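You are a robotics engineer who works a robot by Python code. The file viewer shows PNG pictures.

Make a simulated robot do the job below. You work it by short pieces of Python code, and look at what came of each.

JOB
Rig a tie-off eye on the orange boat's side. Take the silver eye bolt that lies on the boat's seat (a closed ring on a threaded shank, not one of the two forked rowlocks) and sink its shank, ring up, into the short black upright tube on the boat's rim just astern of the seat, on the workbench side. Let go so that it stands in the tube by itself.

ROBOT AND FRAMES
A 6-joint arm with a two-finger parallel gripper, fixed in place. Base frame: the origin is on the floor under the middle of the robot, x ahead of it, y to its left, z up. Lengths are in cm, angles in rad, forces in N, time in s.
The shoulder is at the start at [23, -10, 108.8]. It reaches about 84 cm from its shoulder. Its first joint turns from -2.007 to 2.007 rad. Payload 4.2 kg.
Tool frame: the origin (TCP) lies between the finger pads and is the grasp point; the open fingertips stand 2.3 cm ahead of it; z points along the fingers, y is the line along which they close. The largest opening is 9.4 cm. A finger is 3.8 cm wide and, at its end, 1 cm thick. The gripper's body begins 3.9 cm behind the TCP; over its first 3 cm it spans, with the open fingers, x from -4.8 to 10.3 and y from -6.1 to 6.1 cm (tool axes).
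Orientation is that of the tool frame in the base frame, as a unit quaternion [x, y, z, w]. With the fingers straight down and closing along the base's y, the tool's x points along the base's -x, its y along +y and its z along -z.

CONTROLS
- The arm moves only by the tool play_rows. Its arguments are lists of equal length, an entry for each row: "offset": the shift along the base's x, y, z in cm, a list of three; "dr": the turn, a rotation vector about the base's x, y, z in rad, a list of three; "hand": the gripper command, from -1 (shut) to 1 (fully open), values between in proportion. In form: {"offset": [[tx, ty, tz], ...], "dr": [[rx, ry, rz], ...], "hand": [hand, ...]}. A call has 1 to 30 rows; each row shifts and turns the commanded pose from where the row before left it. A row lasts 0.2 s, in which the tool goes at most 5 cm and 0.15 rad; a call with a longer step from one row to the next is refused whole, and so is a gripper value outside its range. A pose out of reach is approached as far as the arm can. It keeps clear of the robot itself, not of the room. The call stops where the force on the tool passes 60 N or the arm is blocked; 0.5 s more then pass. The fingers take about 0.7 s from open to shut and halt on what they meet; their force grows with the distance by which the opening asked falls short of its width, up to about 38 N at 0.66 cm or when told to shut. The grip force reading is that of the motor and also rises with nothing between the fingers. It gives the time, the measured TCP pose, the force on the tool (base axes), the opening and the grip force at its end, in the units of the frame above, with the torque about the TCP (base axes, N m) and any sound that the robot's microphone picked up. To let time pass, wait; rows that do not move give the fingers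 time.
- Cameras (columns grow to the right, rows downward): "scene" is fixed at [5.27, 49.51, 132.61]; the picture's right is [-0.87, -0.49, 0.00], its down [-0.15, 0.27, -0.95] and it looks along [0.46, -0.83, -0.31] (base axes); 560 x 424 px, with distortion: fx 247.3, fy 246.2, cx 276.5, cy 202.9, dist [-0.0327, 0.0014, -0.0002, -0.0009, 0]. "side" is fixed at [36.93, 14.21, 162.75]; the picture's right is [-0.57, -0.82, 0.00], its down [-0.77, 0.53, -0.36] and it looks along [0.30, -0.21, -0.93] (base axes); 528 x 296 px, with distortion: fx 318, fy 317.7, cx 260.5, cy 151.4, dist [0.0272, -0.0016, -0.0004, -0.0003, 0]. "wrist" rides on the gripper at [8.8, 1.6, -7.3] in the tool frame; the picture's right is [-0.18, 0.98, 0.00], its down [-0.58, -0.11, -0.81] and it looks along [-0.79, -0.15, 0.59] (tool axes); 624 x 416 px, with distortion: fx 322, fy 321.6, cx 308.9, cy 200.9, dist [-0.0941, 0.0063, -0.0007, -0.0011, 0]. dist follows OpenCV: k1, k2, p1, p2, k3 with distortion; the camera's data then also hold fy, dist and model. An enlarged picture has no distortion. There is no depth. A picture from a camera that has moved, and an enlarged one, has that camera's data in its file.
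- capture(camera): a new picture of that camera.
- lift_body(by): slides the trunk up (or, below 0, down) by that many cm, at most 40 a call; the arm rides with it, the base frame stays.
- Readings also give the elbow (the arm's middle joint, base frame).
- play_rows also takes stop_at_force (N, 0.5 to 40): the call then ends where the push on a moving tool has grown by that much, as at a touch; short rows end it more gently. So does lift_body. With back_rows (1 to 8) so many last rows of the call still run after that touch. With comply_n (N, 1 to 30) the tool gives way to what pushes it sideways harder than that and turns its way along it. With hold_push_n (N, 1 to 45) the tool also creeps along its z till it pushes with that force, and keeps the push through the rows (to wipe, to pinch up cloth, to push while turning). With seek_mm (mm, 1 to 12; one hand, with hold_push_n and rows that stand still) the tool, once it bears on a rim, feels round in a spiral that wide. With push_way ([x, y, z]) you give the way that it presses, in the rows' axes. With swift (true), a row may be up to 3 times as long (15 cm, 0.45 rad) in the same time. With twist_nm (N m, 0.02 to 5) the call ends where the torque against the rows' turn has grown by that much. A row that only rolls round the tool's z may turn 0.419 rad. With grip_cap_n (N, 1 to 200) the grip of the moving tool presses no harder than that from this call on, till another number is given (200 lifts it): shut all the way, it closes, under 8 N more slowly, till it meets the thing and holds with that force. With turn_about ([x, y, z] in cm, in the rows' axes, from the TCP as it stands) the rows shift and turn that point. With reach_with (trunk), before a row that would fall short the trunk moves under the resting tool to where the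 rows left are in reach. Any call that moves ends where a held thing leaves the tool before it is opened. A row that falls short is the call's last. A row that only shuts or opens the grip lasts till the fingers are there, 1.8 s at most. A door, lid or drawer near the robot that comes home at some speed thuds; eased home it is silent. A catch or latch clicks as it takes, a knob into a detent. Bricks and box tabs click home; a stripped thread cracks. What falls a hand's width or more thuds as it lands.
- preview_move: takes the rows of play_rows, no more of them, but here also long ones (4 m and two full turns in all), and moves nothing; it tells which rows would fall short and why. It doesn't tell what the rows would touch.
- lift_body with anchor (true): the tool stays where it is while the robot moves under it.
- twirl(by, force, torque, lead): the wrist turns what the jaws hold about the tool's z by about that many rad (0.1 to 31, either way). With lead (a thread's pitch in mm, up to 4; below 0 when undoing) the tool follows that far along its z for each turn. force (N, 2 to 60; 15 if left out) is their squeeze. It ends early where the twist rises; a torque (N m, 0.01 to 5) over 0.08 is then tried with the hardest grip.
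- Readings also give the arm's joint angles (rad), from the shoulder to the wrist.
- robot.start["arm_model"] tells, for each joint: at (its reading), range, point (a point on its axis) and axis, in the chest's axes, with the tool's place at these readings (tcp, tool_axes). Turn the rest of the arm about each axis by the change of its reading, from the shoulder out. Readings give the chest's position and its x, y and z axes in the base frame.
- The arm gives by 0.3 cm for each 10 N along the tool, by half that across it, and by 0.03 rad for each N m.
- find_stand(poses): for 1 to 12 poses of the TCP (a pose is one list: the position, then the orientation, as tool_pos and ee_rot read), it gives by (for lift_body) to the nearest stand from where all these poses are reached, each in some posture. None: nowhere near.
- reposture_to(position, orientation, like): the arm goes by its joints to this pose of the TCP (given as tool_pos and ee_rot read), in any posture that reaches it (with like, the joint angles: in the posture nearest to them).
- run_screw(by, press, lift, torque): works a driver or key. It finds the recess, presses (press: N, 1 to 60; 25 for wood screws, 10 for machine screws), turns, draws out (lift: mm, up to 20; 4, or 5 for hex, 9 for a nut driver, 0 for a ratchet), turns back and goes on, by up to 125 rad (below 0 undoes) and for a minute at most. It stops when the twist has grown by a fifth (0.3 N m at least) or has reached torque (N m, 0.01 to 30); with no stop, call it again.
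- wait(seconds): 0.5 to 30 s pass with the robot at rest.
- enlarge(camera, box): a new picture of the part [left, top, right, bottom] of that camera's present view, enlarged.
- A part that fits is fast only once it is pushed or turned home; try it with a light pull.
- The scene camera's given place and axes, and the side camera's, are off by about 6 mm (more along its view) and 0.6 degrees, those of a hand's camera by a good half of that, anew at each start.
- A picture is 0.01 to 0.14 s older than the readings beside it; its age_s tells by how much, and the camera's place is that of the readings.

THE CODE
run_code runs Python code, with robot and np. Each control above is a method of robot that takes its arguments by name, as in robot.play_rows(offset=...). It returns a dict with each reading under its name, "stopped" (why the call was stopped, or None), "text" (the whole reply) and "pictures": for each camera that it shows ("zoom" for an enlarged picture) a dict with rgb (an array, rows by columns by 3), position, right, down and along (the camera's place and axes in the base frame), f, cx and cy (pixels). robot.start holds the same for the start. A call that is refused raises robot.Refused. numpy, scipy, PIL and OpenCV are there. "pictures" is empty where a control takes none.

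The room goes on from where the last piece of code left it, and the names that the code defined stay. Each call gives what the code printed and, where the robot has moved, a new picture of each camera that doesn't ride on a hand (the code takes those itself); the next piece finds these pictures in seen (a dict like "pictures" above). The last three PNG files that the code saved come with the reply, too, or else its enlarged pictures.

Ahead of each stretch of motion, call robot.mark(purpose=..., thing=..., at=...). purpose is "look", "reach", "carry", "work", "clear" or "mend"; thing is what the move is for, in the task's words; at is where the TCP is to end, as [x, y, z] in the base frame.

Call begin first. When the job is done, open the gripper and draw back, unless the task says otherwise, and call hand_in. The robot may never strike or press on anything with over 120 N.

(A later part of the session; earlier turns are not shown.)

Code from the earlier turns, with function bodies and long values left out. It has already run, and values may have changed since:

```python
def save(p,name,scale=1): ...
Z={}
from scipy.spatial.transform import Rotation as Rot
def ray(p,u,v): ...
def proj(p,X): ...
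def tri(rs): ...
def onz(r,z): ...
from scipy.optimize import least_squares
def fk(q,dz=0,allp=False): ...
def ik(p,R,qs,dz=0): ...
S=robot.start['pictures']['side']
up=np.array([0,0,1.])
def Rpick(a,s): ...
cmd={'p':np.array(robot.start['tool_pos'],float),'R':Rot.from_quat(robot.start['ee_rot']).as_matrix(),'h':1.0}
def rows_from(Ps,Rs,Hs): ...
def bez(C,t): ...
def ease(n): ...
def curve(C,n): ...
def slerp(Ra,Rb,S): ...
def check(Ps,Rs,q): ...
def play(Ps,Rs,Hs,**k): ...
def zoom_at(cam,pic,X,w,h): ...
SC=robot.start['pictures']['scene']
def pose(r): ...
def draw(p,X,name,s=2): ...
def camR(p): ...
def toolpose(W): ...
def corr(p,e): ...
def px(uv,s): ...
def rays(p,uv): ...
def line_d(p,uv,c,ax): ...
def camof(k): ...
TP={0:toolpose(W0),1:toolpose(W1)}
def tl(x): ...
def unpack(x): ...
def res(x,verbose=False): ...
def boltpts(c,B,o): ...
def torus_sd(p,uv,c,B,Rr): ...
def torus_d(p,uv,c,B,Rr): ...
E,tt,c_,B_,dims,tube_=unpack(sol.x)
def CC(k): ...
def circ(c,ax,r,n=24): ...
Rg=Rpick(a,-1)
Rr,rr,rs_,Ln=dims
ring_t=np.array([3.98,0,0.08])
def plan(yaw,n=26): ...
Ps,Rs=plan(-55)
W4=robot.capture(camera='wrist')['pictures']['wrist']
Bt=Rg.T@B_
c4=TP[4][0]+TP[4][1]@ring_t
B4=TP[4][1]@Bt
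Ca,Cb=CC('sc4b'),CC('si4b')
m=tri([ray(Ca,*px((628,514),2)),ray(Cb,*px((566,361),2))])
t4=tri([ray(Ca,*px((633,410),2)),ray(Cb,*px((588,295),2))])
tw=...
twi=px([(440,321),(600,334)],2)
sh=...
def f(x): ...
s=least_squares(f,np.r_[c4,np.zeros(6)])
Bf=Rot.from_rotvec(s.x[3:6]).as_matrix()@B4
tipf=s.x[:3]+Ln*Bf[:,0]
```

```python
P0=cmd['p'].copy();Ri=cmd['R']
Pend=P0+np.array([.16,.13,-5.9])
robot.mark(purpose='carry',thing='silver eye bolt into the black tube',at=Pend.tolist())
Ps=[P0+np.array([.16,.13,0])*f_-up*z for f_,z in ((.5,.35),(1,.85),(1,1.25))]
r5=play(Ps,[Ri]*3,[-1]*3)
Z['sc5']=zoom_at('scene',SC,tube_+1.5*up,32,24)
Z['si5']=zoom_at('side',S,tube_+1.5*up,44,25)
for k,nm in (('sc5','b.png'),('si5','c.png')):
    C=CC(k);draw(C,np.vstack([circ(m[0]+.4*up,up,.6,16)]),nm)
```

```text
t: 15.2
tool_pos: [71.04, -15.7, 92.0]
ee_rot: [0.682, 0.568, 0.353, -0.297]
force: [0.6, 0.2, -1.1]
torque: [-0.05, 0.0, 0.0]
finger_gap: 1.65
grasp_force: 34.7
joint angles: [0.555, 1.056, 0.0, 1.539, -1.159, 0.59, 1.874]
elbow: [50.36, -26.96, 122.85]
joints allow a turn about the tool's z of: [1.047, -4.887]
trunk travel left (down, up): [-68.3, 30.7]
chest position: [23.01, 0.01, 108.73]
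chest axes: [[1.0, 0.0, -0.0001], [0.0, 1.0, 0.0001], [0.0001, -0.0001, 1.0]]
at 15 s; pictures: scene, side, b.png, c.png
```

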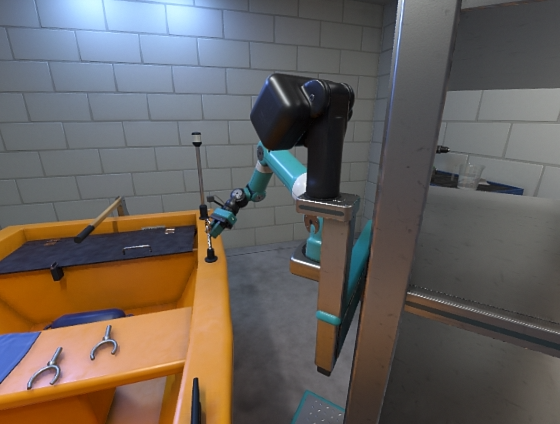

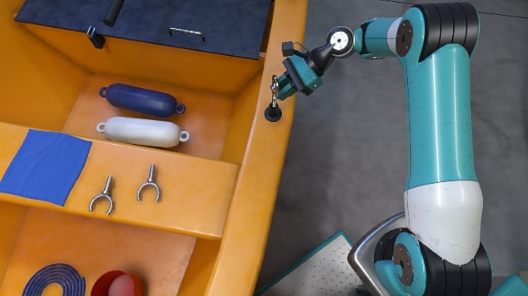

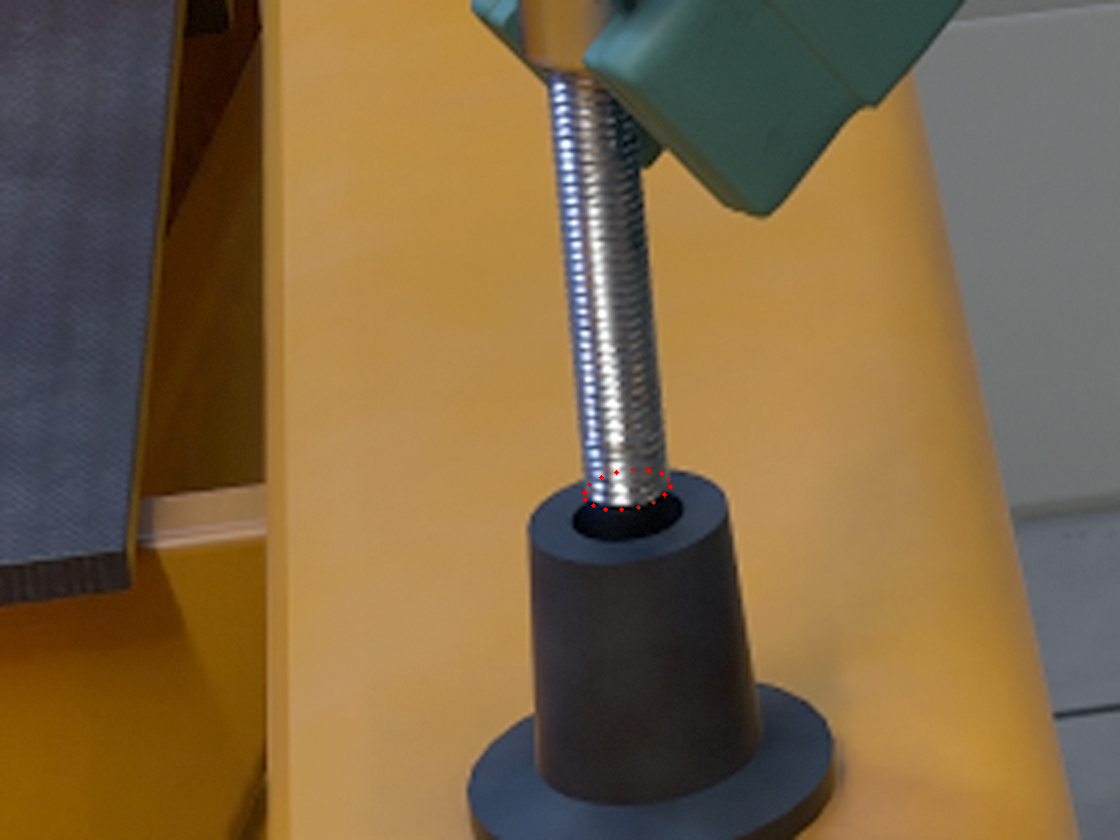

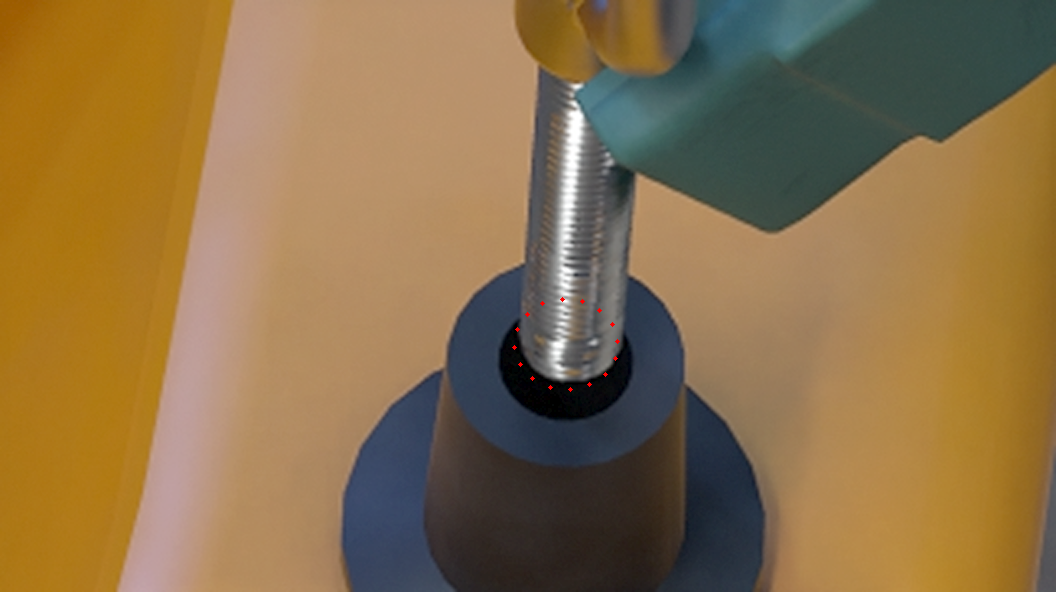

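```python
P0=cmd['p'].copy()
steps=[.15,.2,.2,.25,.4,.5,.5,.5,.5,.4,.3,.2,.2,.15,.15,.1]
zs=np.cumsum(steps);print(zs[-1])
Ps=[P0+np.array([-.04,.09,0])-up*z for z in zs]
robot.mark(purpose='carry',thing='silver eye bolt into the black tube',at=Ps[-1].tolist())
r6=play(Ps,[Ri]*len(Ps),[-1]*len(Ps),stop_at_force=4)
Z['sc6']=zoom_at('scene',SC,tube_+2*up,56,42)
Z['si6']=zoom_at('side',S,tube_+2*up,70,40)
for k,nm in (('sc6','b.png'),('si6','c.png')):
    draw(CC(k),m[0],nm)
```

```text
4.7
t: 18.8
tool_pos: [70.89, -15.7, 87.18]
ee_rot: [0.682, 0.567, 0.354, -0.298]
force: [-0.8, 0.2, -0.9]
torque: [-0.02, 0.03, 0.01]
finger_gap: 1.65
grasp_force: 34.5
joint angles: [0.552, 1.159, 0.0, 1.504, -1.117, 0.559, 1.803]
elbow: [51.24, -27.61, 119.78]
joints allow a turn about the tool's z of: [1.222, -4.712]
trunk travel left (down, up): [-68.3, 30.7]
chest position: [23.01, 0.02, 108.73]
chest axes: [[1.0, 0.0, -0.0001], [0.0, 1.0, 0.0001], [0.0001, -0.0001, 1.0]]
at 19 s; pictures: scene, side, b.png, c.png
```

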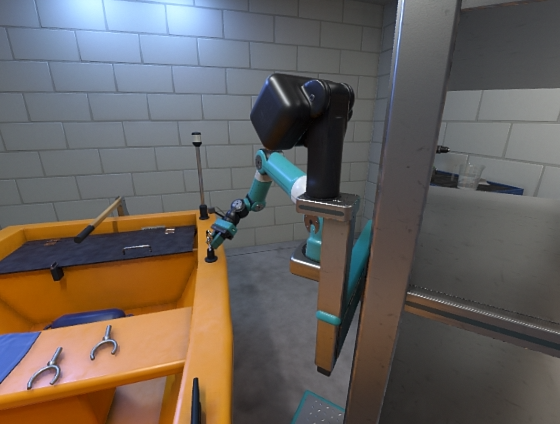

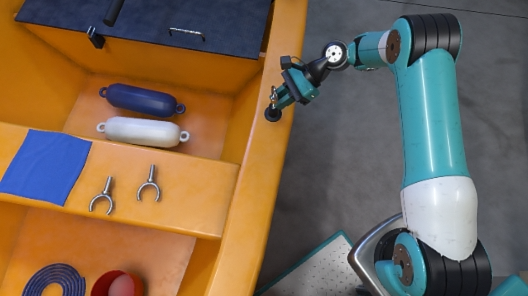

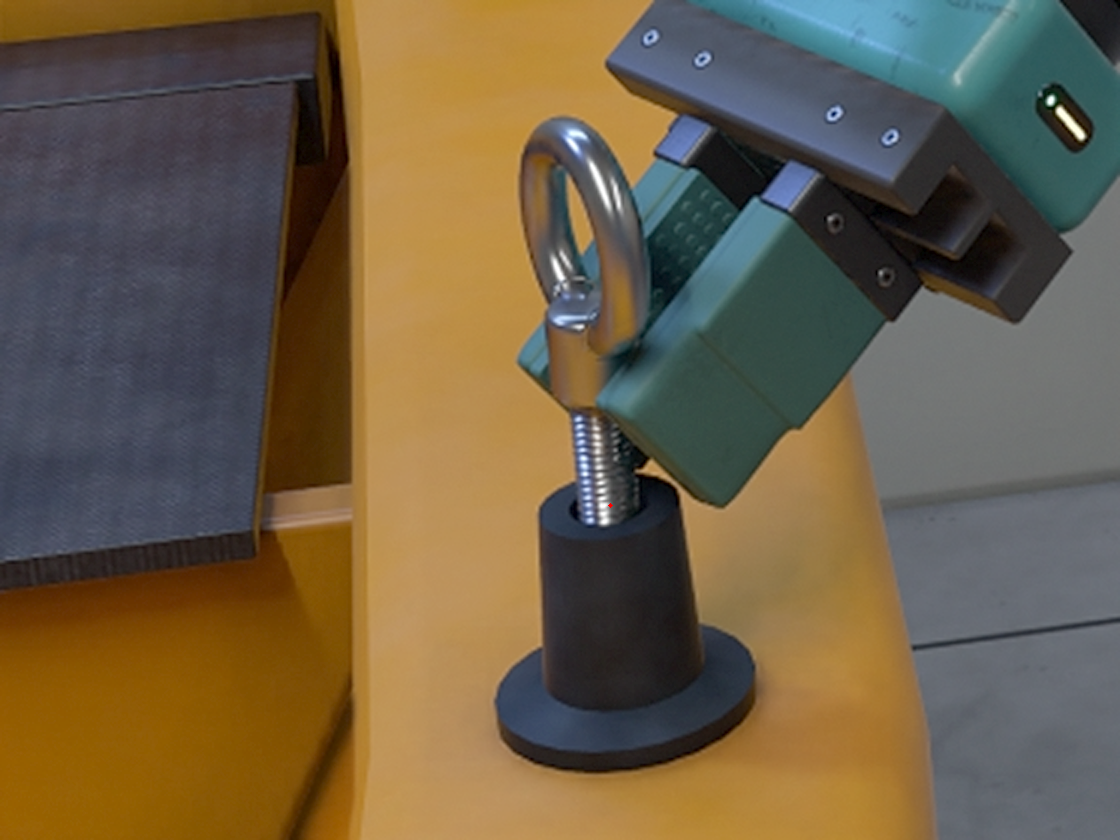

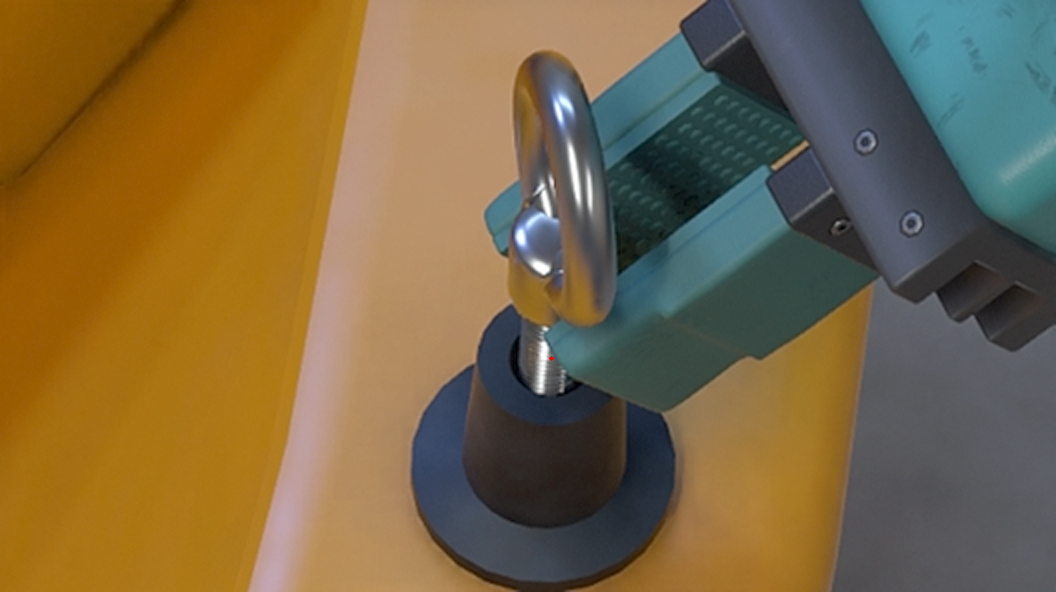

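```python
Pback=cmd['p']-12*Ri[:,2]+5*up
robot.mark(purpose='clear',thing='silver eye bolt',at=Pback.tolist())
Hs=[-.62,-.5,-.3,-.05,.3,.65]
r7=play([cmd['p']]*len(Hs),[Ri]*len(Hs),Hs)
Z['sc7']=zoom_at('scene',SC,tube_+2*up,56,42)
Z['si7']=zoom_at('side',S,tube_+2*up,70,40)
Z['W7']=robot.capture(camera='wrist')['pictures']['wrist']
for k,nm in (('W7','a.png'),('sc7','b.png'),('si7','c.png')):
    draw(CC(k),m[0],nm)
```

```text
t: 20.5
tool_pos: [70.94, -15.63, 87.2]
ee_rot: [0.682, 0.567, 0.354, -0.298]
force: [0.3, -0.3, -0.4]
mean force: [-0.12, 0.03, -0.31]
torque: [0.0, 0.04, 0.01]
finger_gap: 7.77
grasp_force: 0.0
joint angles: [0.552, 1.159, 0.0, 1.508, -1.115, 0.557, 1.801]
elbow: [51.24, -27.61, 119.78]
joints allow a turn about the tool's z of: [1.222, -4.712]
trunk travel left (down, up): [-68.3, 30.7]
chest position: [23.01, 0.02, 108.73]
chest axes: [[1.0, 0.0, -0.0001], [0.0, 1.0, 0.0001], [0.0001, -0.0001, 1.0]]
at 21 s; pictures: scene, side, a.png, b.png, c.png
```

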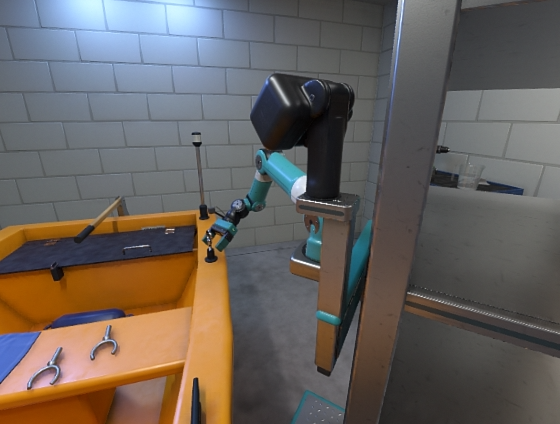

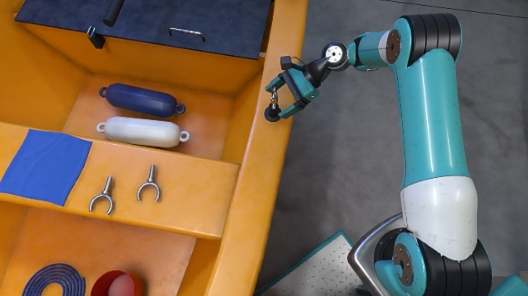

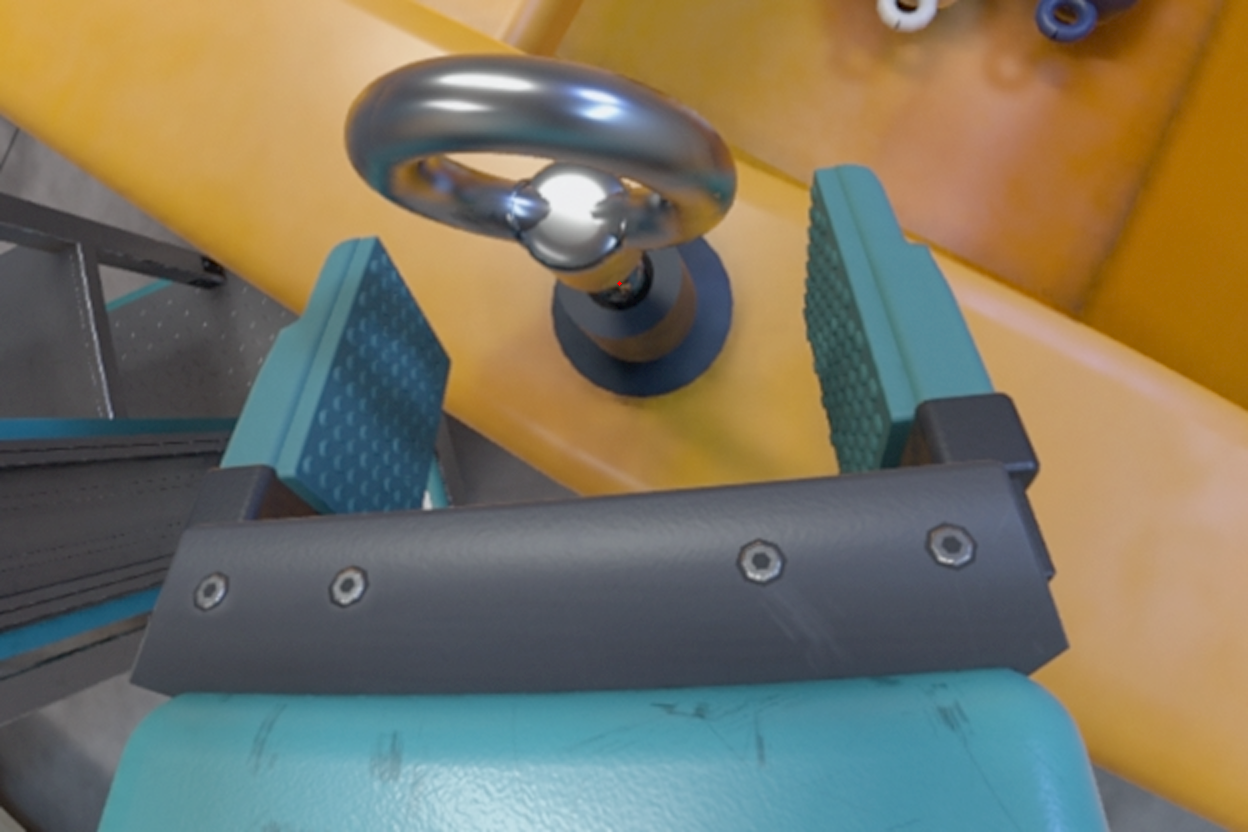

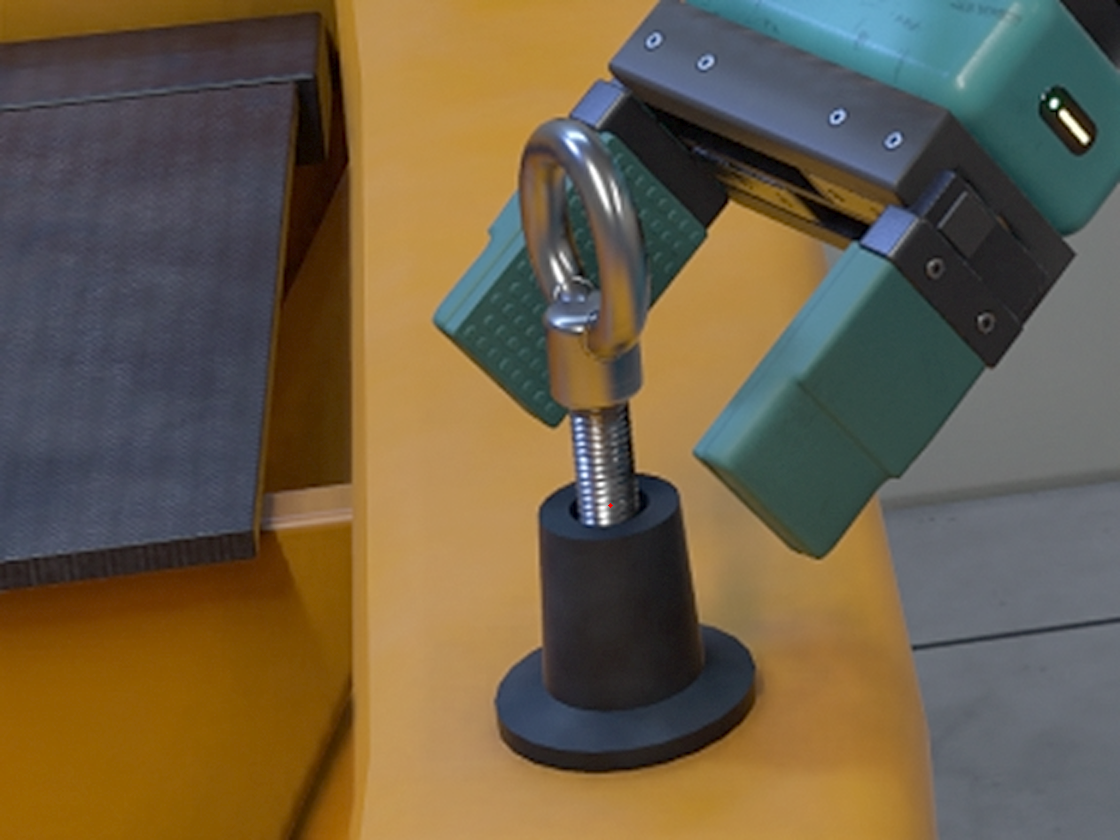

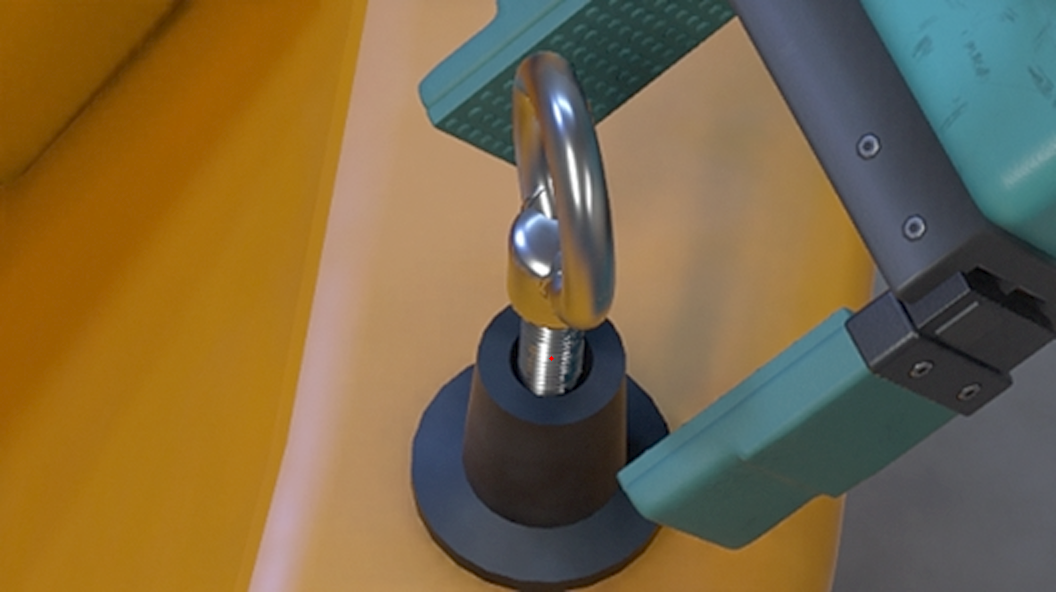

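```python
C=CC('sc7');Cb=CC('si7');Cw=CC('W7')
oa=px([(562,117),(520,175),(535,270),(610,155),(640,220),(650,290)],2)
ob=px([(545,51),(513,100),(613,270),(583,329),(598,140)],2)
ow=px([(345,130),(400,70),(480,55),(600,70),(700,118),(737,185),(700,236),(400,207)],2)
def f(x):
    c=x[:3];B=Rot.from_rotvec(x[3:6]).as_matrix()@Bf
    return np.concatenate([(torus_sd(C,oa,c,B,Rr)-rr)/.03,(torus_sd(Cb,ob,c,B,Rr)-rr)/.03,(torus_sd(Cw,ow,c,B,Rr)-rr)/.1,x[3:5]/.01])
s=least_squares(f,np.r_[m[0]+5.9*up,0,0,0]);print(s.x[:3]-m[0],s.cost,'depth',Ln-(s.x[2]-m[0][2]))
Ct=CC('scene_tube')
def g(x): return [np.linalg.norm((onz(ray(Ct,*px(p,2)),x[0])-m[0])[:2])-x[1] for p in [(456,540),(490,571),(560,582),(630,572),(690,548),(724,505)]]
s=least_squares(g,[80,2.5]);print('tube height',m[0][2]-s.x[0],s.x)
Cs=CC('side_bolt')
print('rowlock pin',np.linalg.norm(onz(ray(Cs,*px((143,55),2.5)),71.1)-onz(ray(Cs,*px((119,232),2.5)),71.4)))
n=9
Ps=curve([cmd['p'],cmd['p']-7*Ri[:,2],Pback],n)
rw=rows_from(Ps,[Ri]*n,.65+.35*ease(n));check(Ps,[Ri]*n,np.array(r7['joint angles']))
```

```text
[-0.038  0.058  6.019] 8.110080189930569 depth 4.263542509063848
tube height 4.60642260279235 [79.827  2.585]
rowlock pin 4.607916415701994
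[ 70.903 -15.998  87.568] [ 0.56   1.153  0.     1.5   -1.125  0.569  1.805] 0.0
[ 70.703 -17.109  88.447] [ 0.582  1.141  0.     1.491 -1.143  0.596  1.819] 0.0
[ 70.43  -18.628  89.829] [ 0.612  1.122  0.     1.474 -1.174  0.634  1.846] 0.0
[ 70.131 -20.29   91.611] [ 0.645  1.1    0.     1.449 -1.217  0.677  1.888] 0.0
[ 69.845 -21.883  93.625] [ 0.676  1.079  0.     1.416 -1.272  0.718  1.945] 0.0
[ 69.598 -23.257  95.646] [ 0.702  1.061  0.     1.376 -1.334  0.753  2.013] 0.0
[ 69.408 -24.317  97.416] [ 0.722  1.049  0.     1.334 -1.395  0.779  2.082] 0.0
[ 69.285 -25.001  98.667] [ 0.735  1.043  0.     1.299 -1.443  0.794  2.137] 0.0
[ 69.241 -25.246  99.139] [ 0.739  1.042  0.     1.285 -1.462  0.799  2.159] 0.0
at 21 s; pictures: none, as the robot has not moved
```

```python
Pback=cmd['p']-13*Ri[:,2]+1.5*up
robot.mark(purpose='clear',thing='silver eye bolt',at=Pback.tolist())
n=8
Ps=curve([cmd['p'],cmd['p']-7*Ri[:,2],Pback],n)
r8=play(Ps,[Ri]*n,.65+.35*ease(n))
Z['sc8']=zoom_at('scene',SC,tube_+2*up,56,42)
Z['si8']=zoom_at('side',S,tube_+2*up,70,40)
save(Z['sc8'],'a.png',2);save(Z['si8'],'b.png',2)
save(np.vstack([S['rgb'],robot.capture(camera='side')['pictures']['side']['rgb']]),'c.png',1.8)
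```

```text
t: 22.5
tool_pos: [69.18, -26.26, 96.28]
ee_rot: [0.68, 0.57, 0.352, -0.297]
force: [-0.4, -0.4, -0.4]
torque: [0.01, -0.03, 0.0]
finger_gap: 9.17
grasp_force: 0.1
joint angles: [0.752, 1.103, 0.0, 1.262, -1.429, 0.805, 2.105]
elbow: [47.09, -32.08, 121.37]
joints allow a turn about the tool's z of: [0.873, -5.061]
trunk travel left (down, up): [-68.3, 30.7]
chest position: [23.01, 0.02, 108.73]
chest axes: [[1.0, 0.0, -0.0001], [0.0, 1.0, 0.0001], [0.0001, -0.0001, 1.0]]
at 23 s; pictures: scene, side, a.png, b.png, c.png
```

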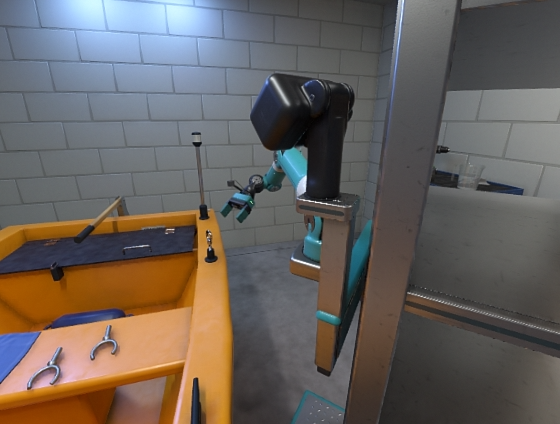

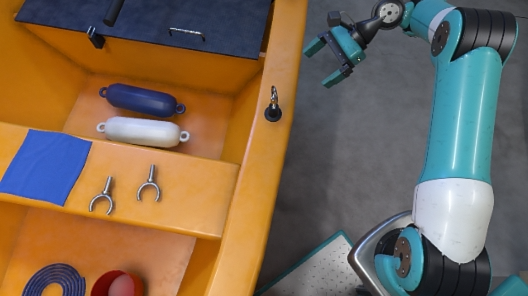

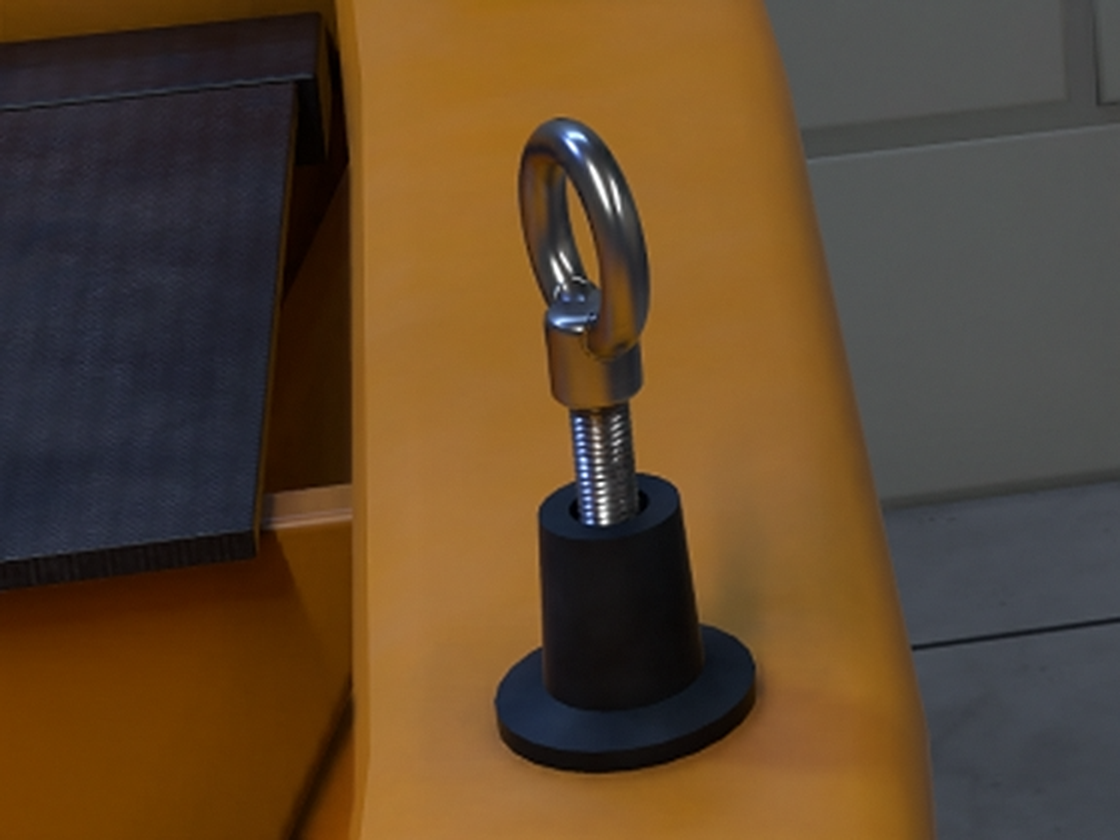

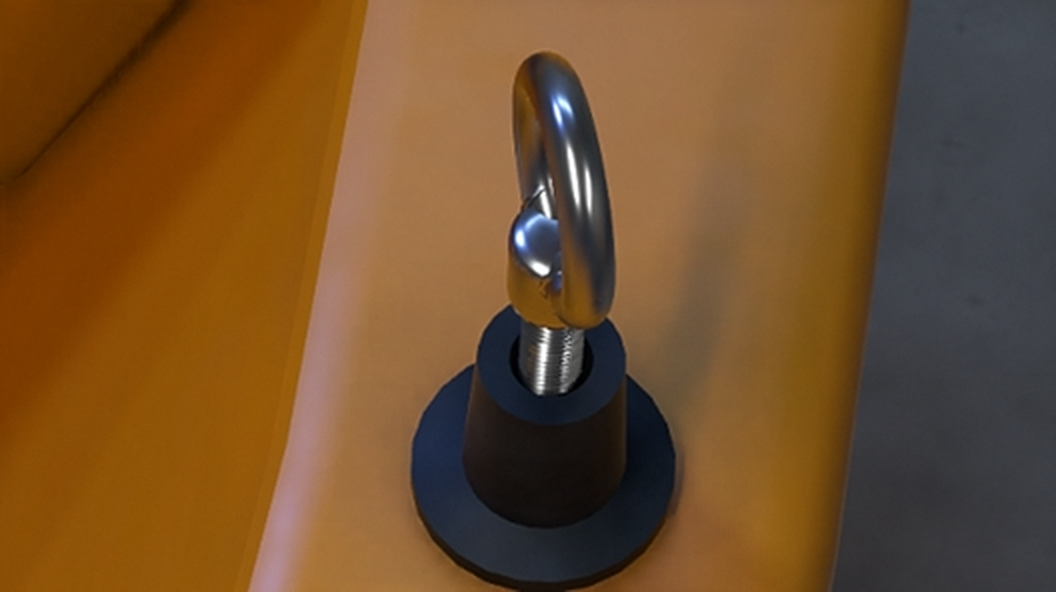

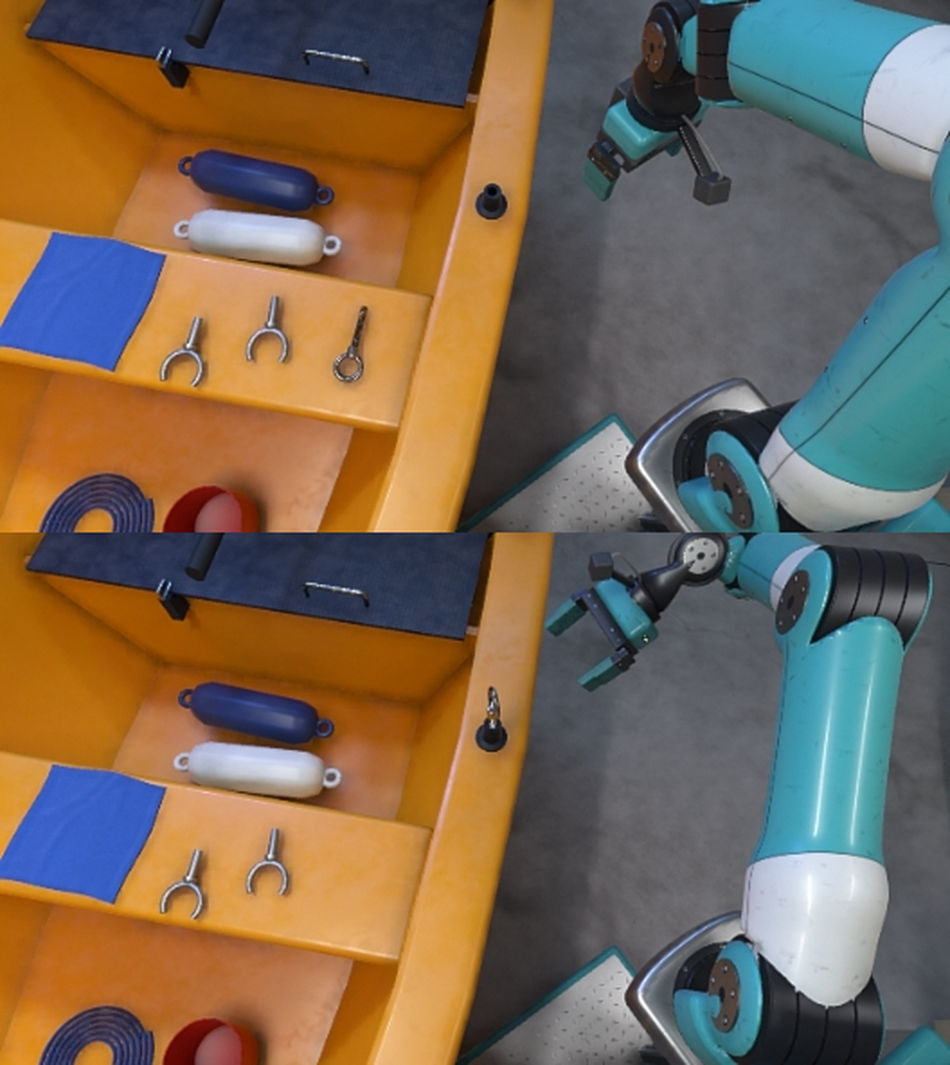

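Request:
hand_in()

```text
Handed in.
```

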